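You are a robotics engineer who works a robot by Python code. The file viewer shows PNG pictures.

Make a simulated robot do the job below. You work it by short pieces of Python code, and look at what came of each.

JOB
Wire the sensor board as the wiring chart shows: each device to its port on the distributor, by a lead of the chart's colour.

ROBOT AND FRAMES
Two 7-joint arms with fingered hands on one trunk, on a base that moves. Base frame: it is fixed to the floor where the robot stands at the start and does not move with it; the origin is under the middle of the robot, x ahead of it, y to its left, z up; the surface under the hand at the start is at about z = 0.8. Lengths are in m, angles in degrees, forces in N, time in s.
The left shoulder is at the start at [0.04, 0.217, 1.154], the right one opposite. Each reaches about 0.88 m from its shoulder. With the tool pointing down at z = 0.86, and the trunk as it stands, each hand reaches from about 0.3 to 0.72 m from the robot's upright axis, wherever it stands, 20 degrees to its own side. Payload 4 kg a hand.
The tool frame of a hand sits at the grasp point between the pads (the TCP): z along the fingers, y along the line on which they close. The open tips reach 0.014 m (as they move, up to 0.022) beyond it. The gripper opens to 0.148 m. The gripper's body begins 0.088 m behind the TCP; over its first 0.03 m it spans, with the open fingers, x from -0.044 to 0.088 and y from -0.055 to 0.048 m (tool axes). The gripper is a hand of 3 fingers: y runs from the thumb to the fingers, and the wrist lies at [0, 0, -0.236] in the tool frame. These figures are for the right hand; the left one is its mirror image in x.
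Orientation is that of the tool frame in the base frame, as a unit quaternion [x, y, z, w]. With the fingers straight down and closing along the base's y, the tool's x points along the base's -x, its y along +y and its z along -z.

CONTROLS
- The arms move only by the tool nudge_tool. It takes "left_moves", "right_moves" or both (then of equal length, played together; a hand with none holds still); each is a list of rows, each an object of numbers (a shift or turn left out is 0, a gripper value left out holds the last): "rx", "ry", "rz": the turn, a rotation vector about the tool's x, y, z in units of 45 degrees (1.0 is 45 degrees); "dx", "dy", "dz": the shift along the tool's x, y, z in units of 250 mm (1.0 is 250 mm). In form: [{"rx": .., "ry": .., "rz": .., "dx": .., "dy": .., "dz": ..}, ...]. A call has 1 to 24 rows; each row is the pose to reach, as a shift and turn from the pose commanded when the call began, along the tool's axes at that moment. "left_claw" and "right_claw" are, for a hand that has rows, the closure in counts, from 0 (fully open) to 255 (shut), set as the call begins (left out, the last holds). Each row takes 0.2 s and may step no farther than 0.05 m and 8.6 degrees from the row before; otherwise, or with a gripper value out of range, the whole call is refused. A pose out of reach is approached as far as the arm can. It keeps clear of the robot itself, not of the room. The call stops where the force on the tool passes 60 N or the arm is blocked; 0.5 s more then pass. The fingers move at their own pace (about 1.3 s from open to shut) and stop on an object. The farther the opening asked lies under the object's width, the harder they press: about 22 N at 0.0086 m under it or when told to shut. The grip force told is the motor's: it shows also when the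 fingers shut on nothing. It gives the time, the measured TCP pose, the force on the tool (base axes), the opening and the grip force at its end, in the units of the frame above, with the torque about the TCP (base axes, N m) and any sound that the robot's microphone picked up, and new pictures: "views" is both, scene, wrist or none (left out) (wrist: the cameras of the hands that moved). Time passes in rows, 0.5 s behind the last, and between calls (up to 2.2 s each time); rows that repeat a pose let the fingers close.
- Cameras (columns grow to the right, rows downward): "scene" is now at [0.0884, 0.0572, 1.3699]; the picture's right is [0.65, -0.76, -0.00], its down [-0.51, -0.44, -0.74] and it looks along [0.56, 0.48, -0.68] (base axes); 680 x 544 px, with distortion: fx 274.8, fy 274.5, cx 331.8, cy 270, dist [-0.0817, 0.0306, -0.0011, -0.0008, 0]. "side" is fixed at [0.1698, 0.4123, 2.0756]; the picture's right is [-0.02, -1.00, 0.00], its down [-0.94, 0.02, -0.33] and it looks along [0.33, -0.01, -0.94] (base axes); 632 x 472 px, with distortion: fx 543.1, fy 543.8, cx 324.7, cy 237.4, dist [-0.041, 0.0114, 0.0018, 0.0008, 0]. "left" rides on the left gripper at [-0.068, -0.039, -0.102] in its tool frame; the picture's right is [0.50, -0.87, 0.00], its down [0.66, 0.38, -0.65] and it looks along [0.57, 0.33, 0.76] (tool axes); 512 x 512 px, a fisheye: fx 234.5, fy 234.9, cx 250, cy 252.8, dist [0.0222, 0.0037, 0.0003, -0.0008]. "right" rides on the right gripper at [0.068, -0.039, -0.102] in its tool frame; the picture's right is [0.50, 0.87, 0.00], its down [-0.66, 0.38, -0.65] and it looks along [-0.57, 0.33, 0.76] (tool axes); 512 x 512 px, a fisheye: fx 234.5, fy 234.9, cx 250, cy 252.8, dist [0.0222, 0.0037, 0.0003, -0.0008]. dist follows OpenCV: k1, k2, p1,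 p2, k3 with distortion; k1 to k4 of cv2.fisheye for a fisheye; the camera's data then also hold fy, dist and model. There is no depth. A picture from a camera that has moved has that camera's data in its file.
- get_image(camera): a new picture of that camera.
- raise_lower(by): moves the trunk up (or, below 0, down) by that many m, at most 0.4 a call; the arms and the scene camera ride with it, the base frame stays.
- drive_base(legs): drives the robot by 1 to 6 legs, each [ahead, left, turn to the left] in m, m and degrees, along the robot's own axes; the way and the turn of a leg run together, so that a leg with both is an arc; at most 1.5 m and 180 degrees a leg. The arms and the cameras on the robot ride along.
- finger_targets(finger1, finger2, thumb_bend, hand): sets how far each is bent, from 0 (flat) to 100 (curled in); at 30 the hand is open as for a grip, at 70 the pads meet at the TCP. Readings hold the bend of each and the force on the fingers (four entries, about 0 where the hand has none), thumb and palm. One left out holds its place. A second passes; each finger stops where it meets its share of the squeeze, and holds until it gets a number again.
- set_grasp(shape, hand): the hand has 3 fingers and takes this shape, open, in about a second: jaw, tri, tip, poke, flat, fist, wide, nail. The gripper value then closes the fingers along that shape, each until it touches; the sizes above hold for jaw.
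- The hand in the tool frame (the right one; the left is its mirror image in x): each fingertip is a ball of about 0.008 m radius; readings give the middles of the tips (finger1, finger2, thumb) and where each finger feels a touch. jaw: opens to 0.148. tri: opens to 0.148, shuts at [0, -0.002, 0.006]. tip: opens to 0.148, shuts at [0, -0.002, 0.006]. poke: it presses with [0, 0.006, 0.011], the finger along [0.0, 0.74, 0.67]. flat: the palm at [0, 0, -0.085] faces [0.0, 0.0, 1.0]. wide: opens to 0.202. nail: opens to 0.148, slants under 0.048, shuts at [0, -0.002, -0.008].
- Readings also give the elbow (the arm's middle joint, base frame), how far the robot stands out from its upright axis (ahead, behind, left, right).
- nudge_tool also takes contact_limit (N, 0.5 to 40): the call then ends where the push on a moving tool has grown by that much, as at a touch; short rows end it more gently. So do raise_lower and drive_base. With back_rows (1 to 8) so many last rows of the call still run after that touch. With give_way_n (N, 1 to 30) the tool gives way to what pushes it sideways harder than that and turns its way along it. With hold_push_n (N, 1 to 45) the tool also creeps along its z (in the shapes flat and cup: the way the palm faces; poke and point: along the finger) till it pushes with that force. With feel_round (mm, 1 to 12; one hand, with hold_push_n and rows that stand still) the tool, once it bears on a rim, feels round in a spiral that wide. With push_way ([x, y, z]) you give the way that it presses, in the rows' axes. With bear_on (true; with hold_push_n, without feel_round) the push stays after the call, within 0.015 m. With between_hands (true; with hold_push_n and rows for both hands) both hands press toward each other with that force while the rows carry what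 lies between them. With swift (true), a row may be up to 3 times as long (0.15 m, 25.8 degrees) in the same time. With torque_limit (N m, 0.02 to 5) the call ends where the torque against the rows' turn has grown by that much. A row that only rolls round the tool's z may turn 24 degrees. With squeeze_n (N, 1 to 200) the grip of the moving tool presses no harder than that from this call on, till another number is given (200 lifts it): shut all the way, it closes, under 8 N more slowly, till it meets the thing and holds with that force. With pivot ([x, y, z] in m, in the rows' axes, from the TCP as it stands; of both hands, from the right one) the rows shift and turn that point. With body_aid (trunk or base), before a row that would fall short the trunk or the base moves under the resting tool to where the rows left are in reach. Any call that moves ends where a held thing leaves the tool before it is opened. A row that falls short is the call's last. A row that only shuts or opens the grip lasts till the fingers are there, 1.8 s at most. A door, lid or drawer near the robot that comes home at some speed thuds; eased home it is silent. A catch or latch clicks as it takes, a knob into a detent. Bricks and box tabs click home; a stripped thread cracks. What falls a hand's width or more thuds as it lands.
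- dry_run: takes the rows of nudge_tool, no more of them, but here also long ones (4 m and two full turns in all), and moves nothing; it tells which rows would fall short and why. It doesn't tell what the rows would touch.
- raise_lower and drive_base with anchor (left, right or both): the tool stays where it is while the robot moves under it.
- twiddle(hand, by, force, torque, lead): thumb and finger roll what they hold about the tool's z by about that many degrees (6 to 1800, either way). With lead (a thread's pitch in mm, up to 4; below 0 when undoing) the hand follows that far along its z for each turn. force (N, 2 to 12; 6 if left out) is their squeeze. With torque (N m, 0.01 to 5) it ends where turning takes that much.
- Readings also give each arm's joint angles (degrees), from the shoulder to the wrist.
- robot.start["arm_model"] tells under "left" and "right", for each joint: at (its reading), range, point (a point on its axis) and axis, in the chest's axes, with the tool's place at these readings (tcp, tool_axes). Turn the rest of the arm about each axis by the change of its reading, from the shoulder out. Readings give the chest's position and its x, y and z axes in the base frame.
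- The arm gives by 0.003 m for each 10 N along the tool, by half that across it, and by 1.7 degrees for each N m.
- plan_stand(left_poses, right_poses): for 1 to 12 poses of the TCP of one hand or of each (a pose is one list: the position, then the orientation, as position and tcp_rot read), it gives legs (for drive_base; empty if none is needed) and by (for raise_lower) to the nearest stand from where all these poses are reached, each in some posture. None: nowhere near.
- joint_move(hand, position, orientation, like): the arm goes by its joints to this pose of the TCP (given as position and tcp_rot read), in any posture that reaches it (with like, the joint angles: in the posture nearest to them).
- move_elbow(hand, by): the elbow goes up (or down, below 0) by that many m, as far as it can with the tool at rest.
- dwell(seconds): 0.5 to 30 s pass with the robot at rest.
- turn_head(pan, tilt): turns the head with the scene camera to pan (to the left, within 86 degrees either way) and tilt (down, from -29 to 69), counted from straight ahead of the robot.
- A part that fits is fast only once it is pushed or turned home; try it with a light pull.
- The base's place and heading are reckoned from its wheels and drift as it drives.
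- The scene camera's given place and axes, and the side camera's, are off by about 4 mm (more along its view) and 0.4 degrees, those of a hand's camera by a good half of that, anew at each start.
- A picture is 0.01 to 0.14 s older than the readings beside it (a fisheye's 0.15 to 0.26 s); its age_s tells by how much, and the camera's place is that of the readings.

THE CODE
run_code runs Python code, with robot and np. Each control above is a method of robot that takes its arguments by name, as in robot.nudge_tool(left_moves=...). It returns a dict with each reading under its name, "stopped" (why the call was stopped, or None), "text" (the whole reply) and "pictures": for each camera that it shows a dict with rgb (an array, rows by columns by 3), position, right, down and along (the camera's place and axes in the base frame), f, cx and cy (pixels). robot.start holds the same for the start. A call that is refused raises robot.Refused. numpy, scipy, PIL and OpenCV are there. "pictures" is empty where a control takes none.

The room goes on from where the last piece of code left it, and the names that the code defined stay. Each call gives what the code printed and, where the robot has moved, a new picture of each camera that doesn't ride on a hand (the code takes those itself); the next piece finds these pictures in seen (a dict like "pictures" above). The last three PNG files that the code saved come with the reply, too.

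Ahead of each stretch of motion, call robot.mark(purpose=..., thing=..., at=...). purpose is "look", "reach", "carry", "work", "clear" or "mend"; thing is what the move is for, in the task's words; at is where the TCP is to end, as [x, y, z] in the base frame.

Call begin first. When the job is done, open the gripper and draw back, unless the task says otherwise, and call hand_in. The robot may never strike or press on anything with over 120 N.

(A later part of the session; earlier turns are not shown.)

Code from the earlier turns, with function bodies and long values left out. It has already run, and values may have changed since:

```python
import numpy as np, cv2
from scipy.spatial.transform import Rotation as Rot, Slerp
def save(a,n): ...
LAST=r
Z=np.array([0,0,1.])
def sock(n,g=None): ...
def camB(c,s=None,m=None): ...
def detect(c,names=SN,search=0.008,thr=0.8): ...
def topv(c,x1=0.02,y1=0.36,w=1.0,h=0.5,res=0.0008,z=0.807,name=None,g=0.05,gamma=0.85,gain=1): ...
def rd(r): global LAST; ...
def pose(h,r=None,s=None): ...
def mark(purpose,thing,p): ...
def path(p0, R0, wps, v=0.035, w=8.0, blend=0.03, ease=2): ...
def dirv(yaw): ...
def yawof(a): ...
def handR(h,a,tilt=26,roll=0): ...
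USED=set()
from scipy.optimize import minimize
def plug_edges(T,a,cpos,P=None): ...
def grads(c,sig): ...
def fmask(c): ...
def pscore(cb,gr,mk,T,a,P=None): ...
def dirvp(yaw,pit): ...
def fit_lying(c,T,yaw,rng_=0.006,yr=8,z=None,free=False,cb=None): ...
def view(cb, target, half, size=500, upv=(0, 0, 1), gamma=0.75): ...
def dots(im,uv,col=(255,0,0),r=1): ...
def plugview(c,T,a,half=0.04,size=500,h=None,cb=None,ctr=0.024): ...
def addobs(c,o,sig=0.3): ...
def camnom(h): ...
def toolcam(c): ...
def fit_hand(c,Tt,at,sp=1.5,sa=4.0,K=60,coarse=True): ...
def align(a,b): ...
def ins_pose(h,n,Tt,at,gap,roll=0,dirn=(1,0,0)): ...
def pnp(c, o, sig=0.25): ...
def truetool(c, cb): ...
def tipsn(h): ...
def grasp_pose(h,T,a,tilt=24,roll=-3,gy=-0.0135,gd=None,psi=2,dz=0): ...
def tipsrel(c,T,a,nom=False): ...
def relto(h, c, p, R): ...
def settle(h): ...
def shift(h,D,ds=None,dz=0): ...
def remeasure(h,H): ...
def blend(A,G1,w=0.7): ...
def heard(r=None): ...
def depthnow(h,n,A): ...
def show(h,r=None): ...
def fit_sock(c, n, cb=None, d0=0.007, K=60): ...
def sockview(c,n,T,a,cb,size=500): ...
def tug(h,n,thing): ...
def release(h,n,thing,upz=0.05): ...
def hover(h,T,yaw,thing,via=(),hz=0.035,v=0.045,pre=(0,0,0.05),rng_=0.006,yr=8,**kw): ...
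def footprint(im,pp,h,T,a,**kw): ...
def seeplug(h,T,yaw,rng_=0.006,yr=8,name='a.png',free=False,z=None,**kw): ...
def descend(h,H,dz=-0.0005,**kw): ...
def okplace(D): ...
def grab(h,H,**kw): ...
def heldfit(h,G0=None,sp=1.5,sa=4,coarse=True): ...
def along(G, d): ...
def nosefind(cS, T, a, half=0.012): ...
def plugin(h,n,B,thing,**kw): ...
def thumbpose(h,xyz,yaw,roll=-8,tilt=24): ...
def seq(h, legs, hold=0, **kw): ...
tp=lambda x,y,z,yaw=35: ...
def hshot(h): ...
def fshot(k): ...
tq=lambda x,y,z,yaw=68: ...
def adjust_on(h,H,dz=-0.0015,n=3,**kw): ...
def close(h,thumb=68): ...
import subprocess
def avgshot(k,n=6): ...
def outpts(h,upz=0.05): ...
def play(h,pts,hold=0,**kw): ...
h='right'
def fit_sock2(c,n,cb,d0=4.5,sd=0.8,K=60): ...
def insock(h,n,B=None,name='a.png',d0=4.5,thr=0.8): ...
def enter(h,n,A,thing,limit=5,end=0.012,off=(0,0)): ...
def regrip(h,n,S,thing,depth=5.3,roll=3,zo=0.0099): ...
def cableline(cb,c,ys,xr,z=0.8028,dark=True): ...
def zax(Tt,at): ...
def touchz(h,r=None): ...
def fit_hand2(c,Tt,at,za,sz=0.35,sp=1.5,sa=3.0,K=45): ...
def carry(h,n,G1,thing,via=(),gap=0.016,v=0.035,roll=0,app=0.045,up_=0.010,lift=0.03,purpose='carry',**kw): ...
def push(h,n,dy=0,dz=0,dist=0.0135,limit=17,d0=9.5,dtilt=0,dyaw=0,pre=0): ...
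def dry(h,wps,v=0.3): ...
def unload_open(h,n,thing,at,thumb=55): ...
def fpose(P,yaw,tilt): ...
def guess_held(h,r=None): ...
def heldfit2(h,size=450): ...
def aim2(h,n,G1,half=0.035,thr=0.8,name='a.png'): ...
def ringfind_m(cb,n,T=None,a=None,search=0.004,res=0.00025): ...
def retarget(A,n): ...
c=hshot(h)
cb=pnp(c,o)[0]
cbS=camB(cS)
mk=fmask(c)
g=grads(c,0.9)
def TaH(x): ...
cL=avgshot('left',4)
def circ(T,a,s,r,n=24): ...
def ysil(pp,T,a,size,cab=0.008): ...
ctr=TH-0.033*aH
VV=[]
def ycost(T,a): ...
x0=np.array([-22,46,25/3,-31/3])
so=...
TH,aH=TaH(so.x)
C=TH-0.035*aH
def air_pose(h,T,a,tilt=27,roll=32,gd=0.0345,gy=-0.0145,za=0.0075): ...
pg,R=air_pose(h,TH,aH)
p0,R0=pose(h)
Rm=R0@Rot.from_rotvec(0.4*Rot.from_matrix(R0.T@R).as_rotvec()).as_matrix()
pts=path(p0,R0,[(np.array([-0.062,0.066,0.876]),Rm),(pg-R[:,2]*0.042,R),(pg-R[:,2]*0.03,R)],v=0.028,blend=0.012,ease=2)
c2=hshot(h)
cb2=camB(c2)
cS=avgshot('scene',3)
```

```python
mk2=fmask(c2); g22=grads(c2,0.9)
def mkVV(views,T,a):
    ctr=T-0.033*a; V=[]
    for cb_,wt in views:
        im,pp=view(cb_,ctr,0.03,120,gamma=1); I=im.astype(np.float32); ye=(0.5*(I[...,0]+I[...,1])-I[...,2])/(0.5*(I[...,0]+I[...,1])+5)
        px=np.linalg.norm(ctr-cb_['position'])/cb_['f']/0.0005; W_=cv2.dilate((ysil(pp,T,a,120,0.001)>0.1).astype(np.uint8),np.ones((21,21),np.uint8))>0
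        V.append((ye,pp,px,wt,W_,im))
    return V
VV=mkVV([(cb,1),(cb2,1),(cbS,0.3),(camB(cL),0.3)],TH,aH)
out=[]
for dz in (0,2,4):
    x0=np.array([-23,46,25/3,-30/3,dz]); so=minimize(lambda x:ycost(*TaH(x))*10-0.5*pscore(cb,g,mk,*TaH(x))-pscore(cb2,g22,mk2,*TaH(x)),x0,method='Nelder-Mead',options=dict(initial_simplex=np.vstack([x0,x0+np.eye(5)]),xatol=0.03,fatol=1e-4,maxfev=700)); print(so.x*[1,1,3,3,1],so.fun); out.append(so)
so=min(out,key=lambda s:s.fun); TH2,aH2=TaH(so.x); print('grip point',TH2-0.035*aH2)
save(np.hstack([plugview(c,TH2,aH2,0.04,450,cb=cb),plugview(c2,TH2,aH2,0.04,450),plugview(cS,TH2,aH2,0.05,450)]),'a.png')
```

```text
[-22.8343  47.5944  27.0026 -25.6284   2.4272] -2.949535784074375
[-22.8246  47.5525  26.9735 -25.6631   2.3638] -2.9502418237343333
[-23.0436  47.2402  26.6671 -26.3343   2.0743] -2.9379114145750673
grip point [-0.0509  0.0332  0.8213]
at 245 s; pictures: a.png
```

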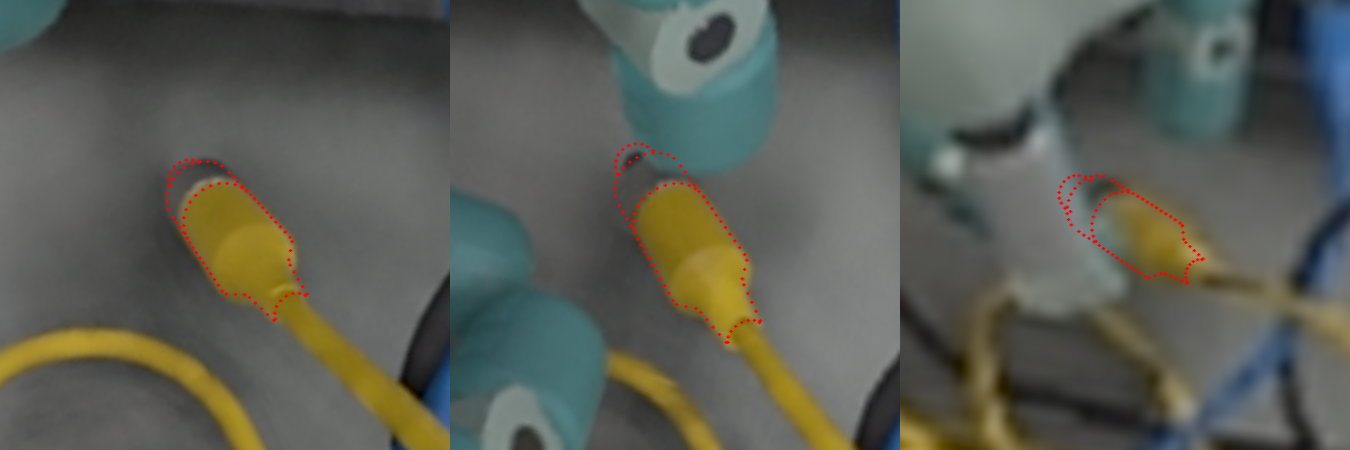

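```python
Tq=TH2+[0,0,0.0008]; aq=dirvp(26.5,-27.5); Tq=(TH2-0.035*aH2)+[0,0,0.0008]+0.035*aq
pg,R=air_pose(h,Tq,aq,tilt=27,roll=31,gy=-0.014,za=0.0078); p0,R0=pose(h); pg=pg+p0-toolcam(c2)[0]
play(h,[(pg-R[:,2]*d,R) for d in (0.024,0.015,0.007,0.002,0)],hold=1)
c3=hshot(h); p,Rt=toolcam(c3); Tt,at,s=fit_hand(c3,Rt.T@(Tq-p),Rt.T@aq,sp=1.5,sa=3,K=50); T=p+Rt@Tt; a=Rt@at
print(np.round(Tt*1000,1),np.round(at,3),s,zax(Tt,at),'grip pt',T-0.035*a,tipsrel(c3,T,a))
save(np.hstack([plugview(c3,T,a,0.035,500,h),plugview(fshot('left'),T,a,0.06,500)]),'a.png')
```

```text
t 246.2 stop: - p [-0.0622  0.046   0.8206] F [ 0.  -0.2  0. ] q [87, 4, -110, 54, -138, 98, 76] | grip 0.0 [70.0, 69.0, 56.0] [0.0, 0.1, 0.0, 0.1, 0.1, 0.0] []
[-29.8 -14.5  22. ] [-0.89  -0.018  0.455] 2.427054907554228 0.006718071979753116 grip pt [-0.0514  0.0325  0.8217] [[39.9, 13.6, -11.7], [28.2, 17.2, -6.0], [34.1, -16.8, 10.6]]
at 246 s; pictures: scene, side, a.png
```

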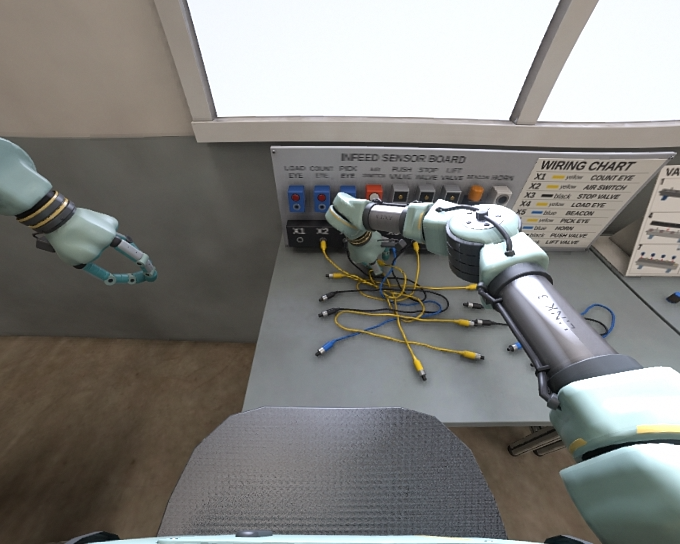

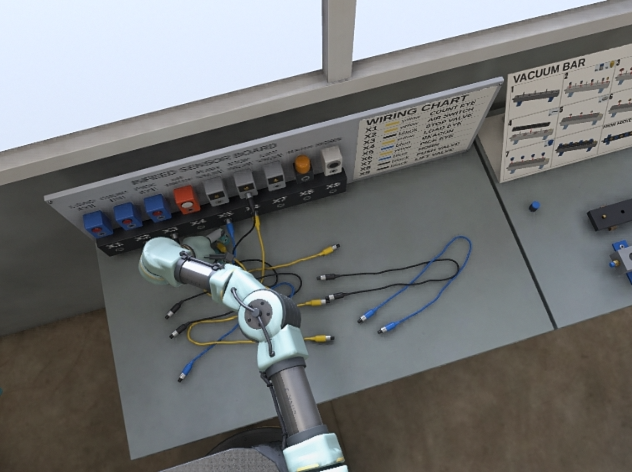

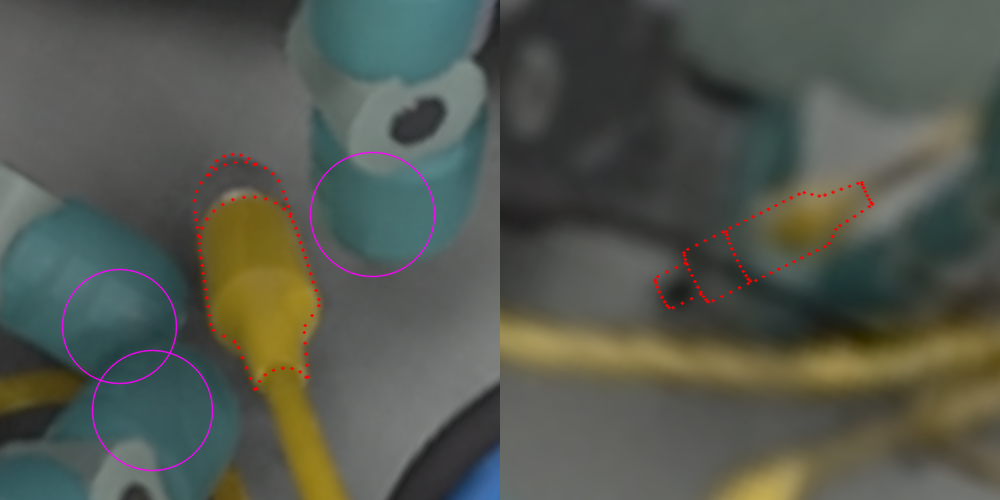

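```python
rd(robot.finger_targets(thumb_bend=68,hand=h))
if LAST[h+'_grasp_force']<17: rd(robot.dwell(seconds=0.5))
show(h); print(LAST['right_fingertips'],LAST.get('right_touch'))
G1=heldfit2(h,500); G0=heldfit(h,G1); save(np.hstack([G1['im'][:450],G0['im']]),'a.png')
```

```text
t 247.9 stop: - p [-0.0606  0.0449  0.8216] F [ 0.4 -0.2  1.7] q [87, 4, -110, 55, -138, 98, 76] | grip 19.3 [68.0, 69.0, 68.0] [12.0, 7.2, 0.1, 0.1, 20.2, 0.1] []
[[0.0082, 0.0079, 0.0069], [-0.0086, 0.0063, 0.0059], [0.0001, -0.0158, 0.008]] [[0.0047, 0.0039, 0.0074], [-0.0067, 0.0029, 0.0093], [-0.0003, -0.0121, 0.0091]]
held [-28.1  -3.   28.1] [-0.849  0.013  0.528] za 10.7 s 2.19 yaw 24.0 pitch -31.7 tips [[41.8, 9.0, -7.1], [28.1, 12.7, 2.1], [34.7, -9.3, 8.5]] tz 0.0086
held [-28.5  -2.2  28.9] [-0.852  0.017  0.523] s 2.22 nose [-0.0303  0.05    0.7969] yaw 24.4 pitch -31.6 tips [[42.6, 9.0, -6.1], [28.8, 12.5, 3.0], [35.5, -9.5, 9.3]] [[0.0047, 0.0039, 0.0074], [-0.0067, 0.0029, 0.0093], [-0.0003, -0.0121, 0.0091]]
at 248 s; pictures: scene, side, a.png
```

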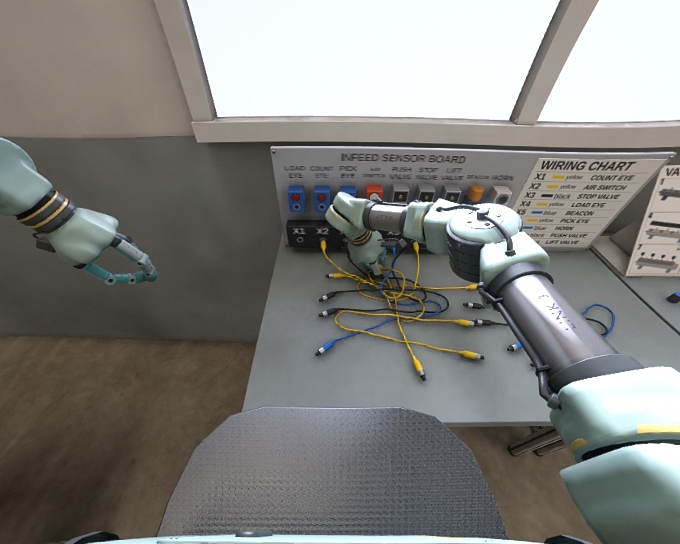

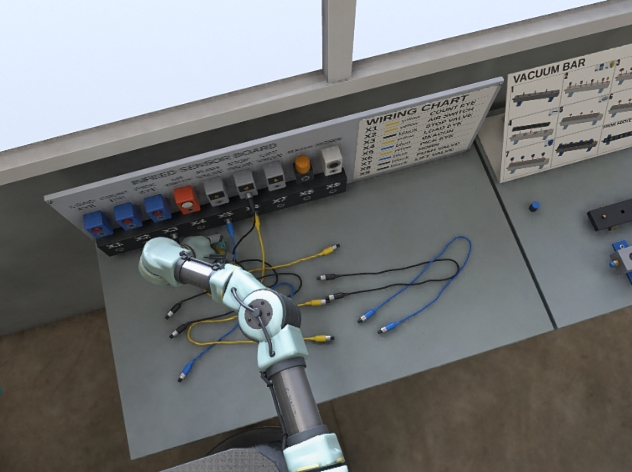

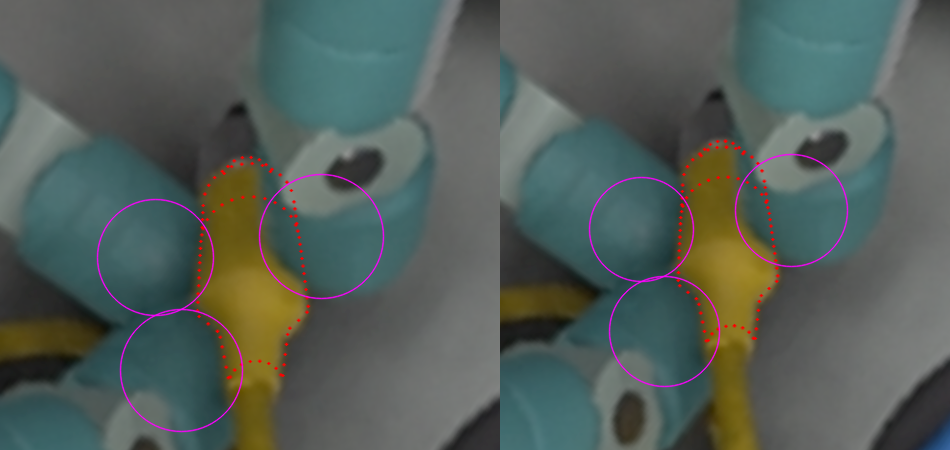

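```python
def fit_wide(c,za,y0,h,N=3000,K=50,sz=0.6,tilt=(5,36),reach=(0.031,0.043)):
    cb=camB(c); p,R=toolcam(c); mk=fmask(c); g=grads(c,0.9); g2=grads(c,1.5); sx=1 if h=='right' else -1
    def Ta(x):
        t,w=np.radians(2*x[3]),np.radians(2*x[4]); a=np.array([-np.cos(t)*np.cos(w)*sx,np.sin(w),np.sin(t)*np.cos(w)])
        return np.array([0,x[1],x[2]])*0.001+a*x[0]*0.001,a
    def ob(x,g):
        T,a=Ta(x); return -K*pscore(cb,g,mk,p+R@T,R@a)+0.5*((x[1]-y0*1000)/1.2)**2+0.5*((x[2]-za*1000)/sz)**2+0.5*(2*x[4]/5)**2
    r_=np.random.default_rng(0); X=np.c_[r_.uniform(reach[0]*1000-4,reach[1]*1000-3,N),y0*1000+r_.normal(size=N),za*1000+r_.normal(size=N)*sz,r_.uniform(tilt[0]/2,tilt[1]/2,N),r_.normal(size=N)*1.8]
    res=[minimize(ob,x0,args=(g,),method='Nelder-Mead',options=dict(initial_simplex=np.vstack([x0,x0+0.6*np.eye(5)]),xatol=0.03,fatol=3e-3,maxfev=500)) for x0 in X[np.argsort([ob(x,g2) for x in X])[:8]]]
    res.sort(key=lambda o:o.fun); print('s0,y,za,tilt,yaw',[(np.round(o.x*[1,1,1,2,2],1).tolist(),round(float(o.fun),1)) for o in res[:8:2]])
    T,a=Ta(res[0].x); return T,a,pscore(cb,g,mk,p+R@T,R@a)
def heldfit3(h,size=450,**kw):
    c=hshot(h); T0,a0,za=guess_held(h); Tt,at,s=fit_wide(c,za,(T0-a0*0.0335)[1],h,**kw); p,R=toolcam(c); T=p+R@Tt; a=R@at
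    print('held',np.round(Tt*1000,1),np.round(at,3),'za %.1f s %.2f'%(zax(Tt,at)*1000,s),'nose',T,'yaw %.1f pitch %.1f'%(yawof(a),np.degrees(np.arcsin(a[2]))),'tips',tipsrel(c,T,a),'tz %.4f'%touchz(h),'tilt %.1f reach %.1f'%(np.degrees(np.arcsin(at[2])),Tt@at*1000))
    return dict(c=c,T=T,a=a,Tt=Tt,at=at,tz=touchz(h),im=plugview(c,T,a,0.035,size,h))
G1=heldfit3(h,600,sz=1.0); save(G1['im'],'a.png')
```

```text
s0,y,za,tilt,yaw [([33.3, -3.2, 11.0, 32.0, 0.8], -112.1), ([33.5, -3.1, 11.1, 32.0, 0.7], -112.1), ([33.2, -2.9, 11.2, 31.7, 1.0], -112.0), ([33.8, -3.0, 11.2, 32.3, 1.5], -112.0)]
held [-28.3  -2.8  28.7] [-0.848  0.013  0.53 ] za 11.0 s 2.26 nose [-0.0301  0.0496  0.7974] yaw 23.9 pitch -31.9 tips [[42.3, 9.0, -6.8], [28.6, 12.7, 2.4], [35.2, -9.3, 8.8]] tz 0.0086 tilt 32.0 reach 39.1
at 248 s; pictures: a.png
```

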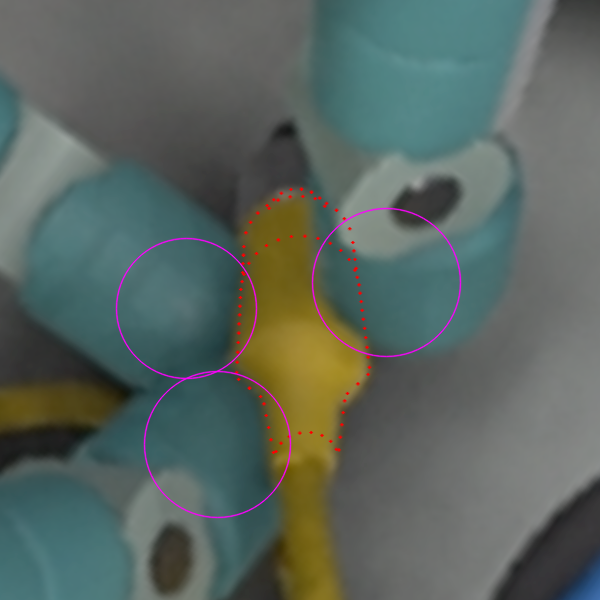

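```python
def colmap(I,col):
    I=I.astype(np.float32)
    if col=='yellow': return np.clip((0.5*(I[...,0]+I[...,1])-I[...,2])/(0.5*(I[...,0]+I[...,1])+5)/0.7,0,1)
    if col=='blue': return np.clip((I[...,2]-0.5*(I[...,0]+I[...,1]))/(I[...,2]+5)/0.45,0,1)
def fit_wide(c,za,y0,h,N=1500,K=50,sz=0.6,tilt=(5,36),reach=(0.031,0.043),col=None):
    cb=camB(c); p,R=toolcam(c); mk=fmask(c); g=grads(c,0.9); g2=grads(c,1.5); sx=1 if h=='right' else -1
    def Ta(x):
        t,w=np.radians(2*x[3]),np.radians(2*x[4]); a=np.array([-np.cos(t)*np.cos(w)*sx,np.sin(w),np.sin(t)*np.cos(w)])
        return np.array([0,x[1],x[2]])*0.001+a*x[0]*0.001,a
    if col:
        ctr=p+R@np.array([0,y0,za]); im,pp=view(cb,ctr,0.03,120,gamma=1,upv=R[:,1]); cm=colmap(im,col); I=im.astype(np.float32)
        fm=(I[...,1]-I[...,0]>0.09*I[...,1]+1.5)&(I[...,2]<1.2*I[...,1])&(I[...,2]>0.8*I[...,1]); T0,a0=Ta([34,y0*1000,za*1000,11,0])
        W_=(cv2.dilate((ysil(pp,p+R@T0,R@a0,120,0.001)>0.1).astype(np.uint8),np.ones((25,25),np.uint8))>0)&~(cv2.dilate(fm.astype(np.uint8),np.ones((3,3),np.uint8))>0)
    def ob(x,g):
        T,a=Ta(x); v=-K*pscore(cb,g,mk,p+R@T,R@a)+0.5*((x[1]-y0*1000)/1.2)**2+0.5*((x[2]-za*1000)/sz)**2+0.5*(2*x[4]/5)**2
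        if col: v+=0.12*np.sum((ysil(pp,p+R@T,R@a,120)-cm)[W_]**2)
        return v
    r_=np.random.default_rng(0); X=np.c_[r_.uniform(reach[0]*1000-4,reach[1]*1000-3,N),y0*1000+r_.normal(size=N),za*1000+r_.normal(size=N)*sz,r_.uniform(tilt[0]/2,tilt[1]/2,N),r_.normal(size=N)*1.8]
    res=[minimize(ob,x0,args=(g,),method='Nelder-Mead',options=dict(initial_simplex=np.vstack([x0,x0+0.6*np.eye(5)]),xatol=0.03,fatol=3e-3,maxfev=400)) for x0 in X[np.argsort([ob(x,g2) for x in X])[:6]]]
    res.sort(key=lambda o:o.fun); print('s0,y,za,tilt,yaw',[(np.round(o.x*[1,1,1,2,2],1).tolist(),round(float(o.fun),1)) for o in res[:6:2]])
    T,a=Ta(res[0].x); return T,a,pscore(cb,g,mk,p+R@T,R@a)
G1=heldfit3(h,600,sz=1.0,col='yellow'); save(G1['im'],'a.png')
```

```text
s0,y,za,tilt,yaw [([35.8, -3.8, 10.1, 18.2, -8.6], -93.6), ([35.8, -3.8, 10.0, 18.4, -8.6], -93.6), ([35.9, -3.7, 10.2, 18.4, -8.6], -93.5)]
held [-33.6  -9.1  21.2] [-0.939 -0.15   0.309] za 10.1 s 2.04 nose [-0.0242  0.0518  0.8066] yaw 23.2 pitch -15.3 tips [[46.3, 8.9, -4.9], [30.6, 12.9, -0.0], [34.8, -9.2, 8.0]] tz 0.0086 tilt 18.0 reach 39.5
at 248 s; pictures: a.png
```

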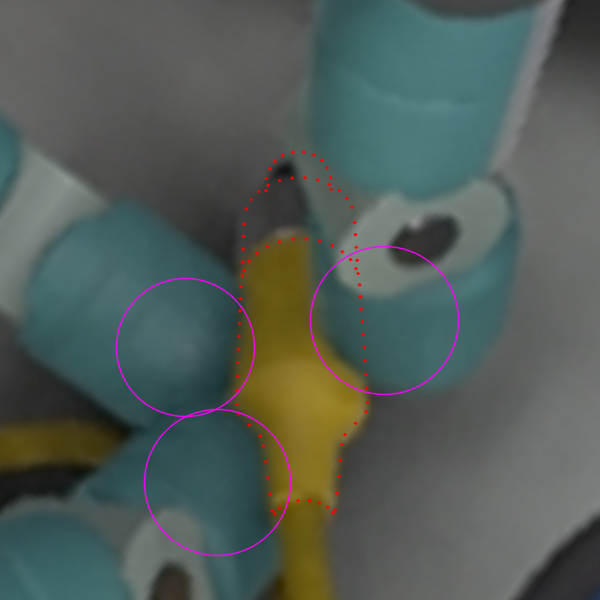

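```python
def aim3(h,n,G1,col=None,half=0.035,thr=0.8,name='a.png',dt=8):
    c=hshot(h); o={k:f for k,f in detect(c,search=0.005,thr=thr).items() if k not in USED}; addobs(c,{k:f for k,f in o.items() if f['sc']>0.87},0.25)
    cb,d,rms=pnp(c,o); tz=touchz(h); tzm=0.5*(tz+G1['tz']) if abs(tz-G1['tz'])<0.0013 else tz; za=0.0116+1.1*(tzm-0.0095)
    T0,a0,_=guess_held(h); t0=np.degrees(np.arcsin(G1['at'][2]))
    Tt,at,s=fit_wide(c,za,(T0-a0*0.0335)[1],h,N=900,sz=0.35,tilt=(t0-dt,t0+dt),col=col); p,R=truetool(c,cb); T=p+R@Tt; a=R@at
    print('socks',list(o),'rms %.2f'%rms,'| touch z %.4f (at grip %.4f) za %.1f | fit'%(tz,G1['tz'],za*1000),np.round(Tt*1000,1),np.round(at,3),'za %.1f s %.2f'%(zax(Tt,at)*1000,s),'| at grip',np.round(G1['Tt']*1000,1),np.round(G1['at'],3))
    print('  tip-socket mm',np.round((T-sock(n))*1000,1),'yaw %.1f pitch %.1f'%(yawof(a),np.degrees(np.arcsin(a[2]))),'| true tcp',p,'tilt if level %.1f, reach %.1f'%(np.degrees(np.arcsin(at[2])),Tt@at*1000))
    A=retarget(dict(c=c,cb=cb,Tt=Tt,at=at,p=p,R=R,T=T,a=a,o=o),n); cb=A['cb']; T,a=truetool(c,cb)[0]+A['R']@Tt,A['a']
    im,pp=view(cb,T-0.018*a,half,560,gamma=0.6); im0=im.copy(); X,_,w=plug_edges(T,a,cb['position']); dots(im,pp(X[w>0]))
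    an=np.linspace(0,6.28,30); dots(im,pp(sock(n)+0.01*np.c_[0*an,np.cos(an),np.sin(an)]),(0,255,0)); dots(im,pp(sock(n)[None]),(0,255,0),2)
    save(np.hstack([im0,im]),name); return A
pi_,Ri=ins_pose(h,'X4',G1['Tt'],G1['at'],0.016,2); p0,R0=pose(h); mark('carry','yellow lead to X4',pi_); print(pi_)
play(h,path(p0,R0,[(p0+[-0.010,0.012,0.032],R0),(pi_+[-0.022,0.003,0.006],Ri),(pi_,Ri)],v=0.028,blend=0.012,ease=2),hold=1)
print(LAST.get('right_touch'),LAST['right_fingertips'])
A=aim3(h,'X4',G1,'yellow')
```

```text
[-0.0555  0.0694  0.8706]
t 250.4 stop: - p [-0.058   0.0686  0.8702] F [-0.2 -0.  -0.1] q [84, 18, -88, 70, -136, 91, 108] | grip 18.4 [68.0, 68.0, 66.0] [10.5, 8.3, 0.0, 0.0, 17.8, 0.1] []
[[0.0073, 0.0021, 0.0076], [-0.0064, 0.0012, 0.0091], [-0.0002, -0.0117, 0.0081]] [[0.0094, 0.005, 0.0082], [-0.0083, 0.0062, 0.0066], [-0.0002, -0.0168, 0.0069]]
s0,y,za,tilt,yaw [([36.6, -3.8, 10.4, 20.1, -7.3], -97.1), ([36.5, -3.9, 10.3, 20.9, -6.6], -97.1), ([36.7, -3.8, 10.3, 20.9, -6.6], -97.0)]
socks [] rms 0.00 | touch z 0.0083 (at grip 0.0086) za 10.4 | fit [-34.   -8.5  22.9] [-0.931 -0.127  0.341] za 10.4 s 2.14 | at grip [-33.6  -9.1  21.2] [-0.939 -0.15   0.309]
  tip-socket mm [-17.7   1.5  -0.8] yaw 1.4 pitch -2.1 | true tcp [-0.058   0.0701  0.8714] tilt if level 19.9, reach 40.6
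target X4 [ 0.  -1.3  1.6] sc 0.93 vis 0.35
  rms 0.04 left [0.  0.  0.1] tip-socket [-18.7   2.5  -1.9] yaw 1.4 pitch -2.1 true tcp [-0.059   0.071   0.8704]
at 250 s; pictures: scene, side, a.png
```

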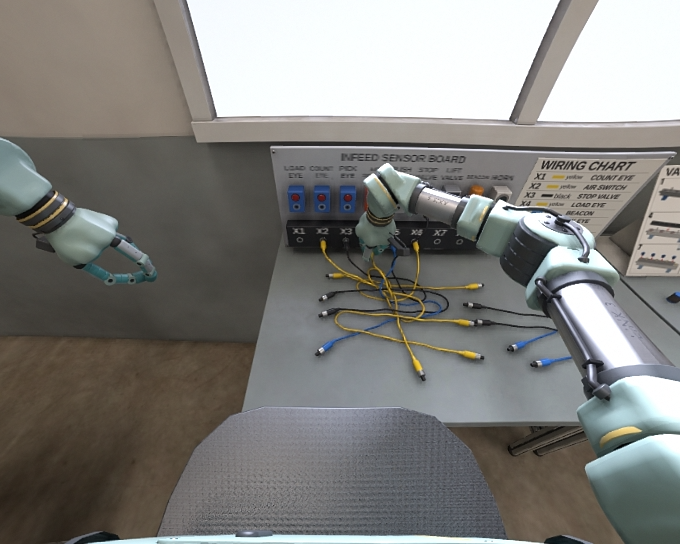

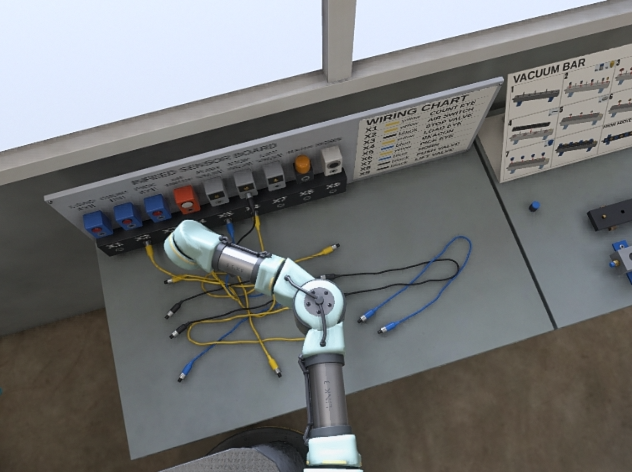

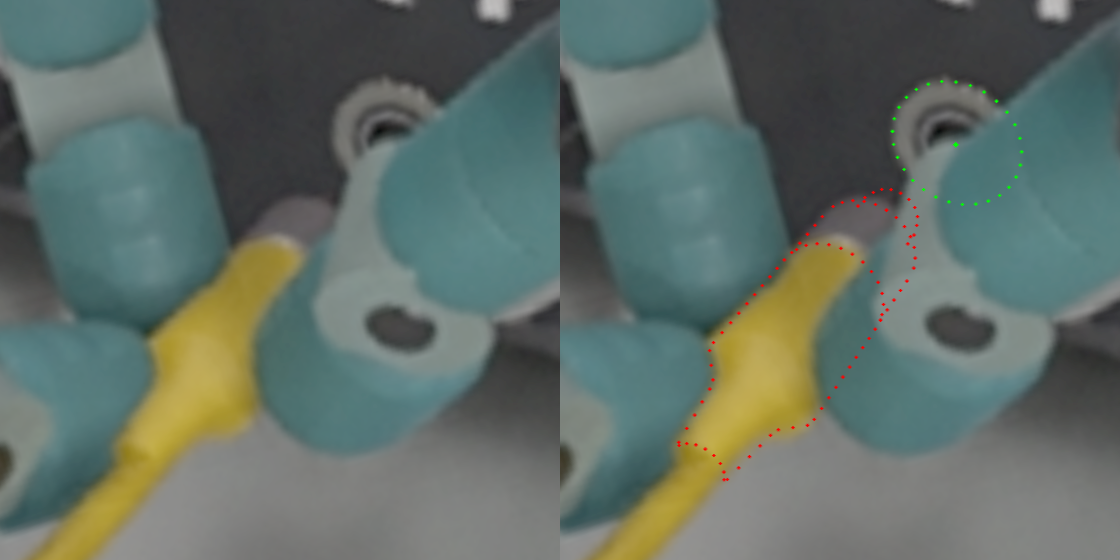

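```python
T0,a0,_=guess_held(h); Tt,at,s=fit_wide(A['c'],0.0098,(T0-a0*0.0335)[1],h,N=700,sz=1.2,tilt=(13,27),col='yellow'); print(np.round(Tt*1000,1),np.round(at,3),s)
Tt,at,s=fit_wide(A['c'],0.0098,(T0-a0*0.0335)[1],h,N=700,sz=0.4,tilt=(13,27),col='yellow'); print(np.round(Tt*1000,1),np.round(at,3),s)
B=dict(A,Tt=Tt,at=at,T=A['p']+A['R']@Tt,a=A['R']@at); print(np.round((B['T']-sock('X4'))*1000,1))
def insock(h,n,B=None,name='a.png',d0=4.5,thr=0.8):
    c=hshot(h); o={k:f for k,f in detect(c,search=0.005,thr=thr).items() if k not in USED and k!=n}; cb=pnp(c,o)[0]; p,R=truetool(c,cb); print(list(o),'true tcp',p,'read',pose(h)[0])
    if B is not None: print(' by the hold: tip-socket',np.round((p+R@B['Tt']-sock(n))*1000,1),'yaw %.1f pitch %.1f'%(yawof(R@B['at']),np.degrees(np.arcsin((R@B['at'])[2]))))
    T,a=fit_sock2(c,n,cb,d0); im=sockview(c,n,T,a,cb,420); print(' in hand',np.round(R.T@(T-p)*1000,1),np.round(R.T@a,3),LAST.get(h+'_touch'))
    save(im,name); return dict(c=c,cb=cb,T=T,a=a,p=p,R=R,Tt=R.T@(T-p),at=R.T@a)
S=enter(h,'X4',B,'yellow lead in X4'); print('tz',touchz(h),LAST['right_fingertips'])
```

```text
s0,y,za,tilt,yaw [([35.8, -4.4, 9.4, 21.0, -6.8], -97.9), ([35.8, -4.3, 9.5, 21.0, -6.9], -97.8), ([35.9, -4.3, 9.6, 21.0, -6.9], -97.8)]
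[-33.2  -8.6  22.2] [-0.927 -0.119  0.355] 2.1420864931697055
s0,y,za,tilt,yaw [([36.0, -4.2, 9.8, 21.0, -6.7], -97.8), ([36.0, -4.2, 9.7, 20.9, -6.7], -97.8), ([36.3, -4.0, 9.9, 20.8, -6.6], -97.5)]
[-33.4  -8.4  22.6] [-0.927 -0.117  0.355] 2.1466569312855146
[-19.4   2.5  -1.8]
t 253.2 stop: stopped in row 11 (right hand): the force on the tool changed by as much as p [-0.0357  0.0696  0.8689] F [-3.1  0.6  0.7] q [84, 16, -88, 66, -138, 88, 109] | grip 19.3 [68.0, 67.0, 69.0] [11.6, 10.8, 0.0, 0.1, 16.4, 0.0] []
[] true tcp [-0.036   0.0715  0.8691] read [-0.0357  0.0696  0.8689]
 by the hold: tip-socket [ 4.   1.5 -1. ] yaw -0.0 pitch -0.1
 with depth prior [([4.2, -9.0, 1.1, -0.2, -0.2], -116.2), ([4.3, -5.2, -0.9, 0.1, -0.1], -115.4)]
 in hand [-33.6 -10.8  21.8] [-0.905 -0.27   0.329] [[0.0074, 0.0063, 0.0081], [-0.0072, 0.0036, 0.0088], [-0.0013, -0.0089, 0.0092]]
tz 0.0087 [[0.0085, 0.0099, 0.0071], [-0.0101, 0.008, 0.0063], [0.0001, -0.0141, 0.0078]]
at 253 s; pictures: scene, side, a.png
```

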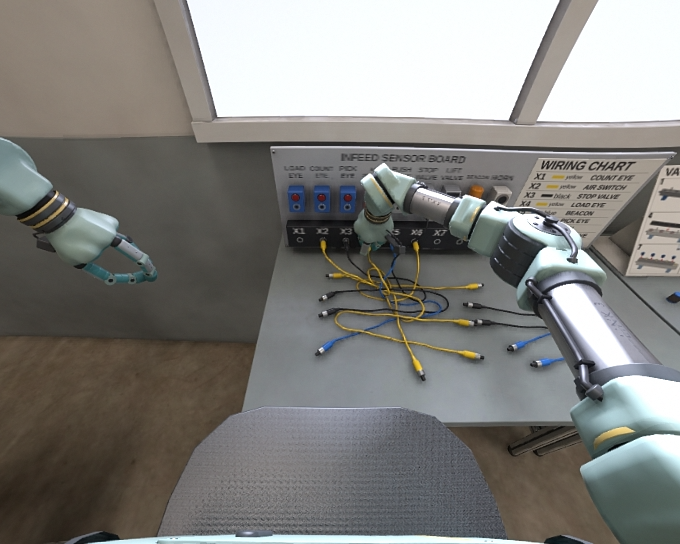

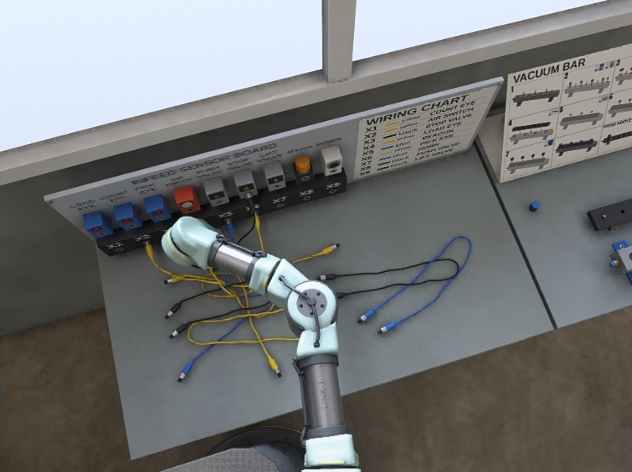

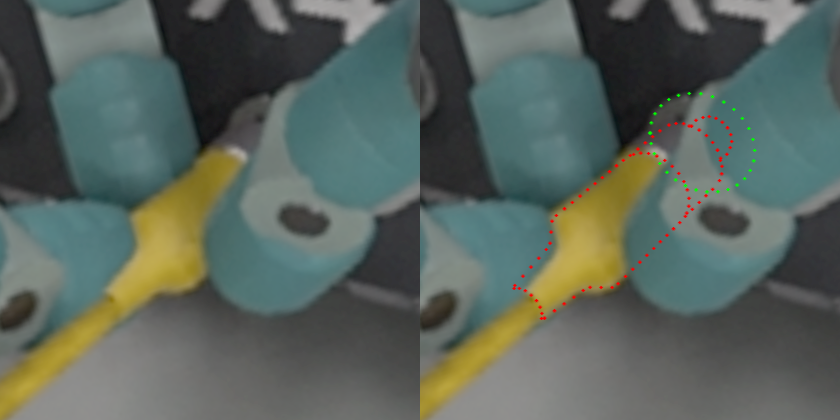

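```python
S=push(h,'X4',dy=-0.0021,dz=0.001,dyaw=-2.5,dtilt=2,dist=0.015,pre=1,limit=19); print(S['snap'],touchz(h),LAST['right_fingertips'],LAST['right_torque'])
```

```text
tilt to 22.756692647013626
t 256.0 stop: - p [-0.0258  0.0718  0.8724] F [-12.4   5.6   0.8] q [83, 15, -87, 63, -139, 87, 111] | grip 13.5 [66.0, 70.0, 66.0] [11.6, 6.9, 0.1, 0.0, 7.9, 0.1] ['heard: snap']
[] true tcp [-0.0257  0.0719  0.8737] read [-0.0258  0.0718  0.8724]
 with depth prior [([9.4, 0.4, -5.8, 1.5, 0.7], -109.6), ([9.6, -2.5, -4.0, 0.8, 1.0], -108.3)]
 in hand [-27.1  -6.7  25.1] [-0.88  -0.068  0.471] [[0.0117, 0.0007, 0.0091], [-0.0062, 0.0006, 0.0148], [-0.0007, -0.0136, 0.0087]]
True 0.010866666666666669 [[0.0157, 0.003, 0.0082], [-0.0048, 0.0044, 0.0069], [-0.0002, -0.0179, 0.0069]] [0.03, 0.16, -0.07]
at 256 s; pictures: scene, side, a.png
```

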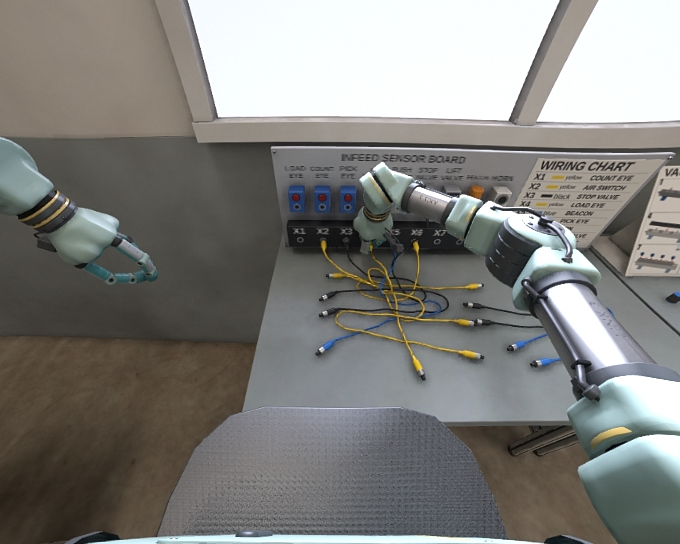

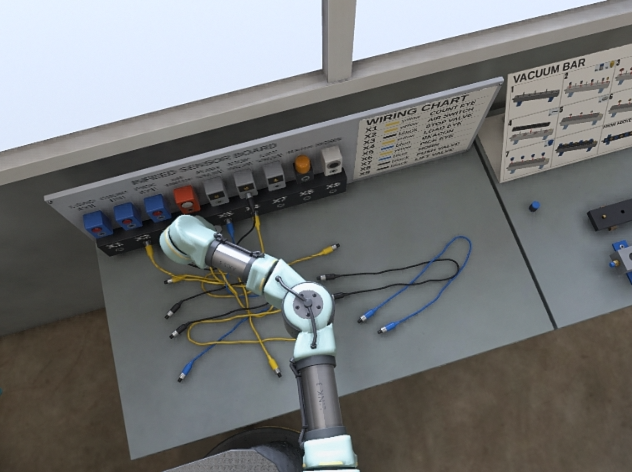

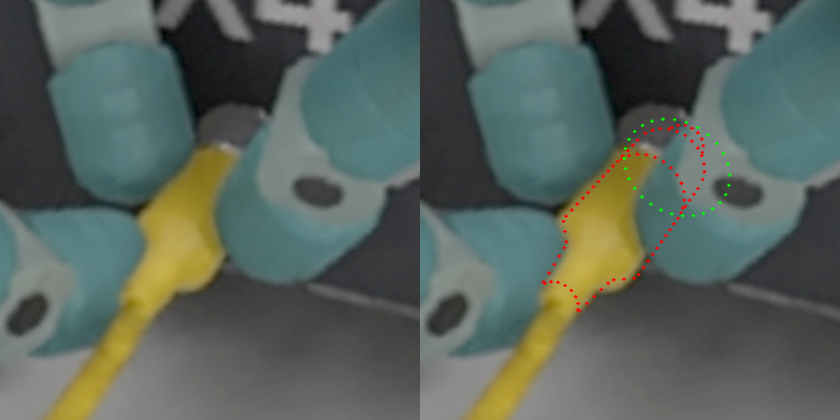

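```python
unload_open(h,'X4','yellow lead in X4',np.array([-0.07,0.08,0.92]),57)
pts=outpts(h); R=handR(h,dirv(0),28,8); ph=np.array([-0.122,0.205,0.885])
pts+=path(*pts[-1],[(np.array([-0.085,0.11,0.925]),handR(h,dirv(0),25,3)),(np.array([-0.115,0.19,0.915]),R),(ph,R)],v=0.04,blend=0.03,ease=2)
mark('reach','yellow X2 lead, free plug',np.array([-0.09,0.17,0.832])); play(h,pts,hold=1)
c=hshot(h); save(c['rgb'],'c.png'); cS=avgshot('scene',4); topv(cS,0.05,0.34,0.5,0.36,0.0005,name='b.png',g=0.02)
T,a,s=fit_lying(c,[-0.09,0.187,0.807],90,0.008,12); print(T,yawof(a),s)
save(np.hstack([topv(c,-0.02,0.26,0.2,0.16,0.00032,g=0.02,z=0.807)[:500],plugview(c,T,a,0.045,500)]),'a.png')
```

```text
t 256.9 stop: - p [-0.0276  0.0687  0.8729] F [-4.3  0.2  0.6] q [83, 16, -87, 65, -140, 87, 112] | grip 17.7 [66.0, 68.0, 68.0] [11.9, 7.4, 0.0, 0.0, 16.2, 0.0] []
t 257.9 stop: - p [-0.0277  0.0718  0.872 ] F [-4.8  3.2  1.1] q [83, 16, -87, 65, -139, 87, 112] | grip 5.1 [66.0, 69.0, 55.0] [5.5, 5.6, 0.1, 0.0, 0.1, 0.0] []
t 259.0 stop: stopped in row 4 (right hand): the held thing left the tool; the commanded  p [-0.0268  0.0745  0.8769] F [0.2 0.3 0. ] q [84, 15, -88, 65, -140, 88, 113] | grip 0.1 [71.0, 68.0, 56.0] [0.0, 0.0, 0.1, 0.0, 0.1, 0.1] []
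[-0.0891  0.1778  0.807 ] 92.29530140472609 2.6552165811112345
Traceback (most recent call last):
  File "code142", line 8, in <module>
    save(np.hstack([topv(c,-0.02,0.26,0.2,0.16,0.00032,g=0.02,z=0.807)[:500],plugview(c,T,a,0.045,500)]),'a.png')
         ~~~~~~~~~^^^^^^^^^^^^^^^^^^^^^^^^^^^^^^^^^^^^^^^^^^^^^^^^^^^^^^^^^^^^^^^^^^^^^^^^^^^^^^^^^^^^^^
ValueError: all the input array dimensions except for the concatenation axis must match exactly, but along dimension 0, the array at index 0 has size 499 and the array at index 1 has size 500
at 259 s; pictures: scene, side, c.png, b.png
```

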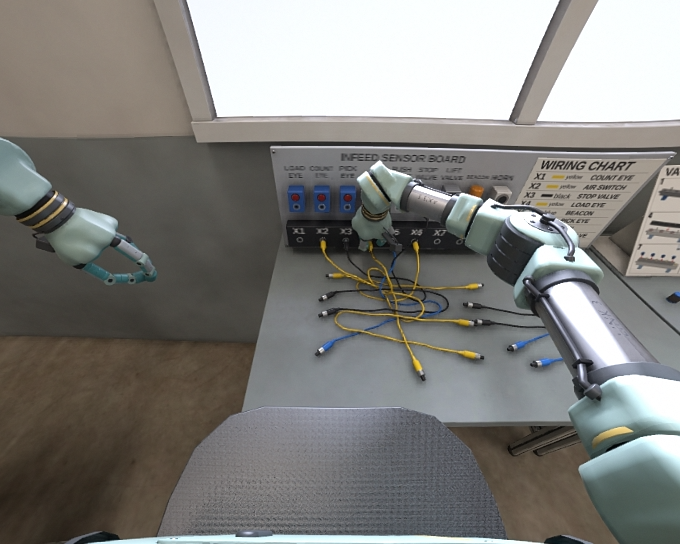

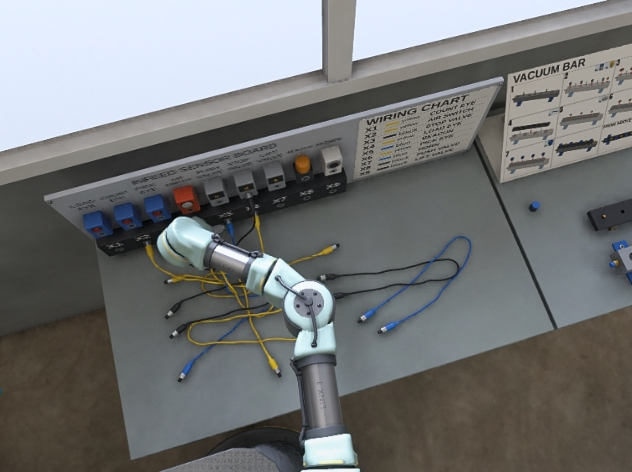

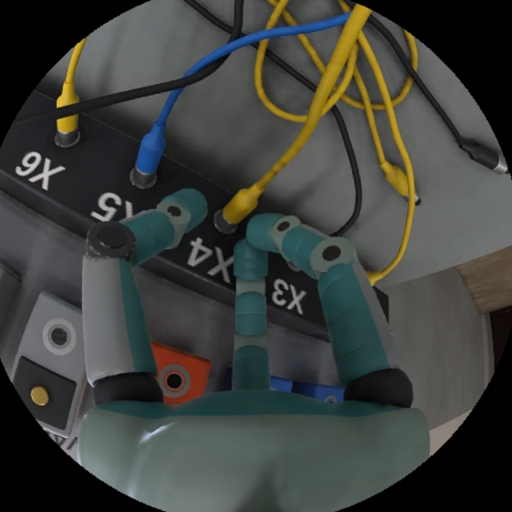

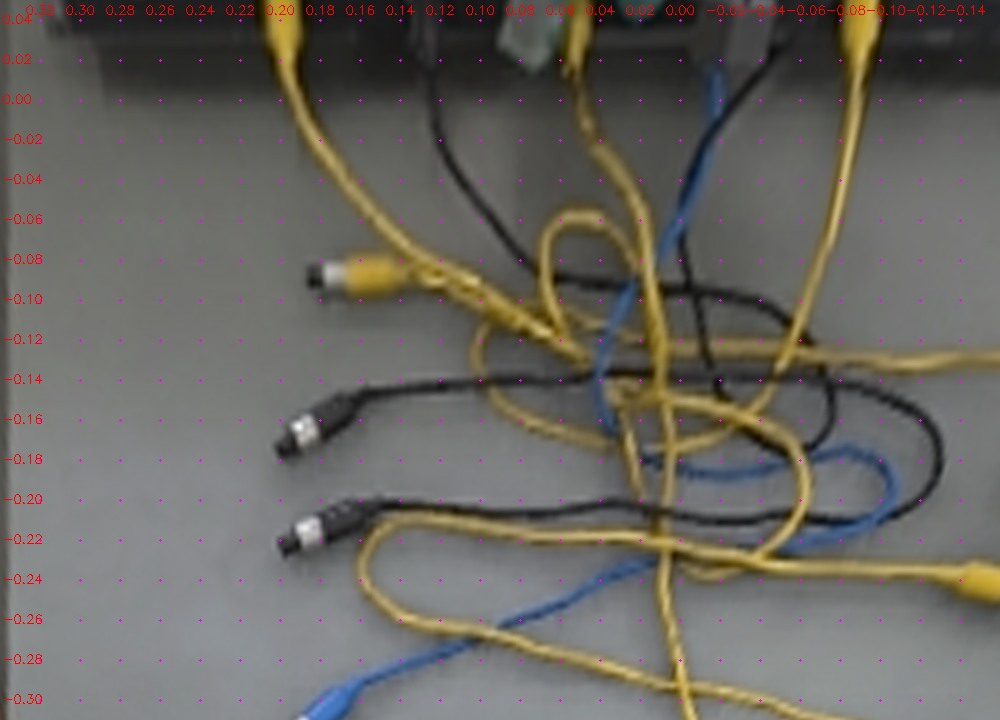

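```python
p0,R0=pose(h); R=handR(h,dirv(-20),29,10); tf=np.array([0.0072,0.0042,0.006])
P=np.array([-0.0886,0.167,0.8226]); ps=P+[-0.020,0.030,0.008]-R@tf; print(ps)
pts=[(p0+[-0.003,0.001,0.006],R0),(p0+[-0.011,0.001,0.020],R0)]
pts+=path(*pts[-1],[(np.array([-0.07,0.095,0.928]),handR(h,dirv(0),26,3)),(np.array([-0.118,0.20,0.905]),R),(ps,R)],v=0.04,blend=0.03,ease=2)
mark('reach','yellow X2 lead, free plug',P-R@tf); play(h,pts)
rd(robot.finger_targets(finger1=70,finger2=70,thumb_bend=68,hand=h)); show(h)
c=hshot(h); save(c['rgb'],'c.png')
T,a,s=fit_lying(c,[-0.089,0.18,0.807],92,0.006,10); print(T,yawof(a),s)
save(np.hstack([topv(c,-0.02,0.26,0.2,0.1601,0.00032,g=0.02,z=0.807)[:500],plugview(c,T,a,0.045,500)]),'a.png')
```

```text
[-0.1063  0.1934  0.8399]
t 261.8 stop: - p [-0.1065  0.1922  0.8423] F [0.7 0.1 0.3] q [86, -7, -104, 63, -149, 104, 150] | grip 0.1 [71.0, 68.0, 56.0] [0.0, 0.0, 0.0, 0.1, 0.1, 0.0] []
t 262.7 stop: - p [-0.1064  0.192   0.8422] F [ 0.1  0.3 -0.1] q [86, -7, -104, 63, -149, 104, 149] | grip 0.0 [70.0, 69.0, 68.0] [0.0, 0.0, 0.0, 0.0, 0.0, 0.1] []
[-0.0867  0.1873  0.807 ] 92.1633659022805 2.5378732419119774
at 263 s; pictures: scene, side, c.png, a.png
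```

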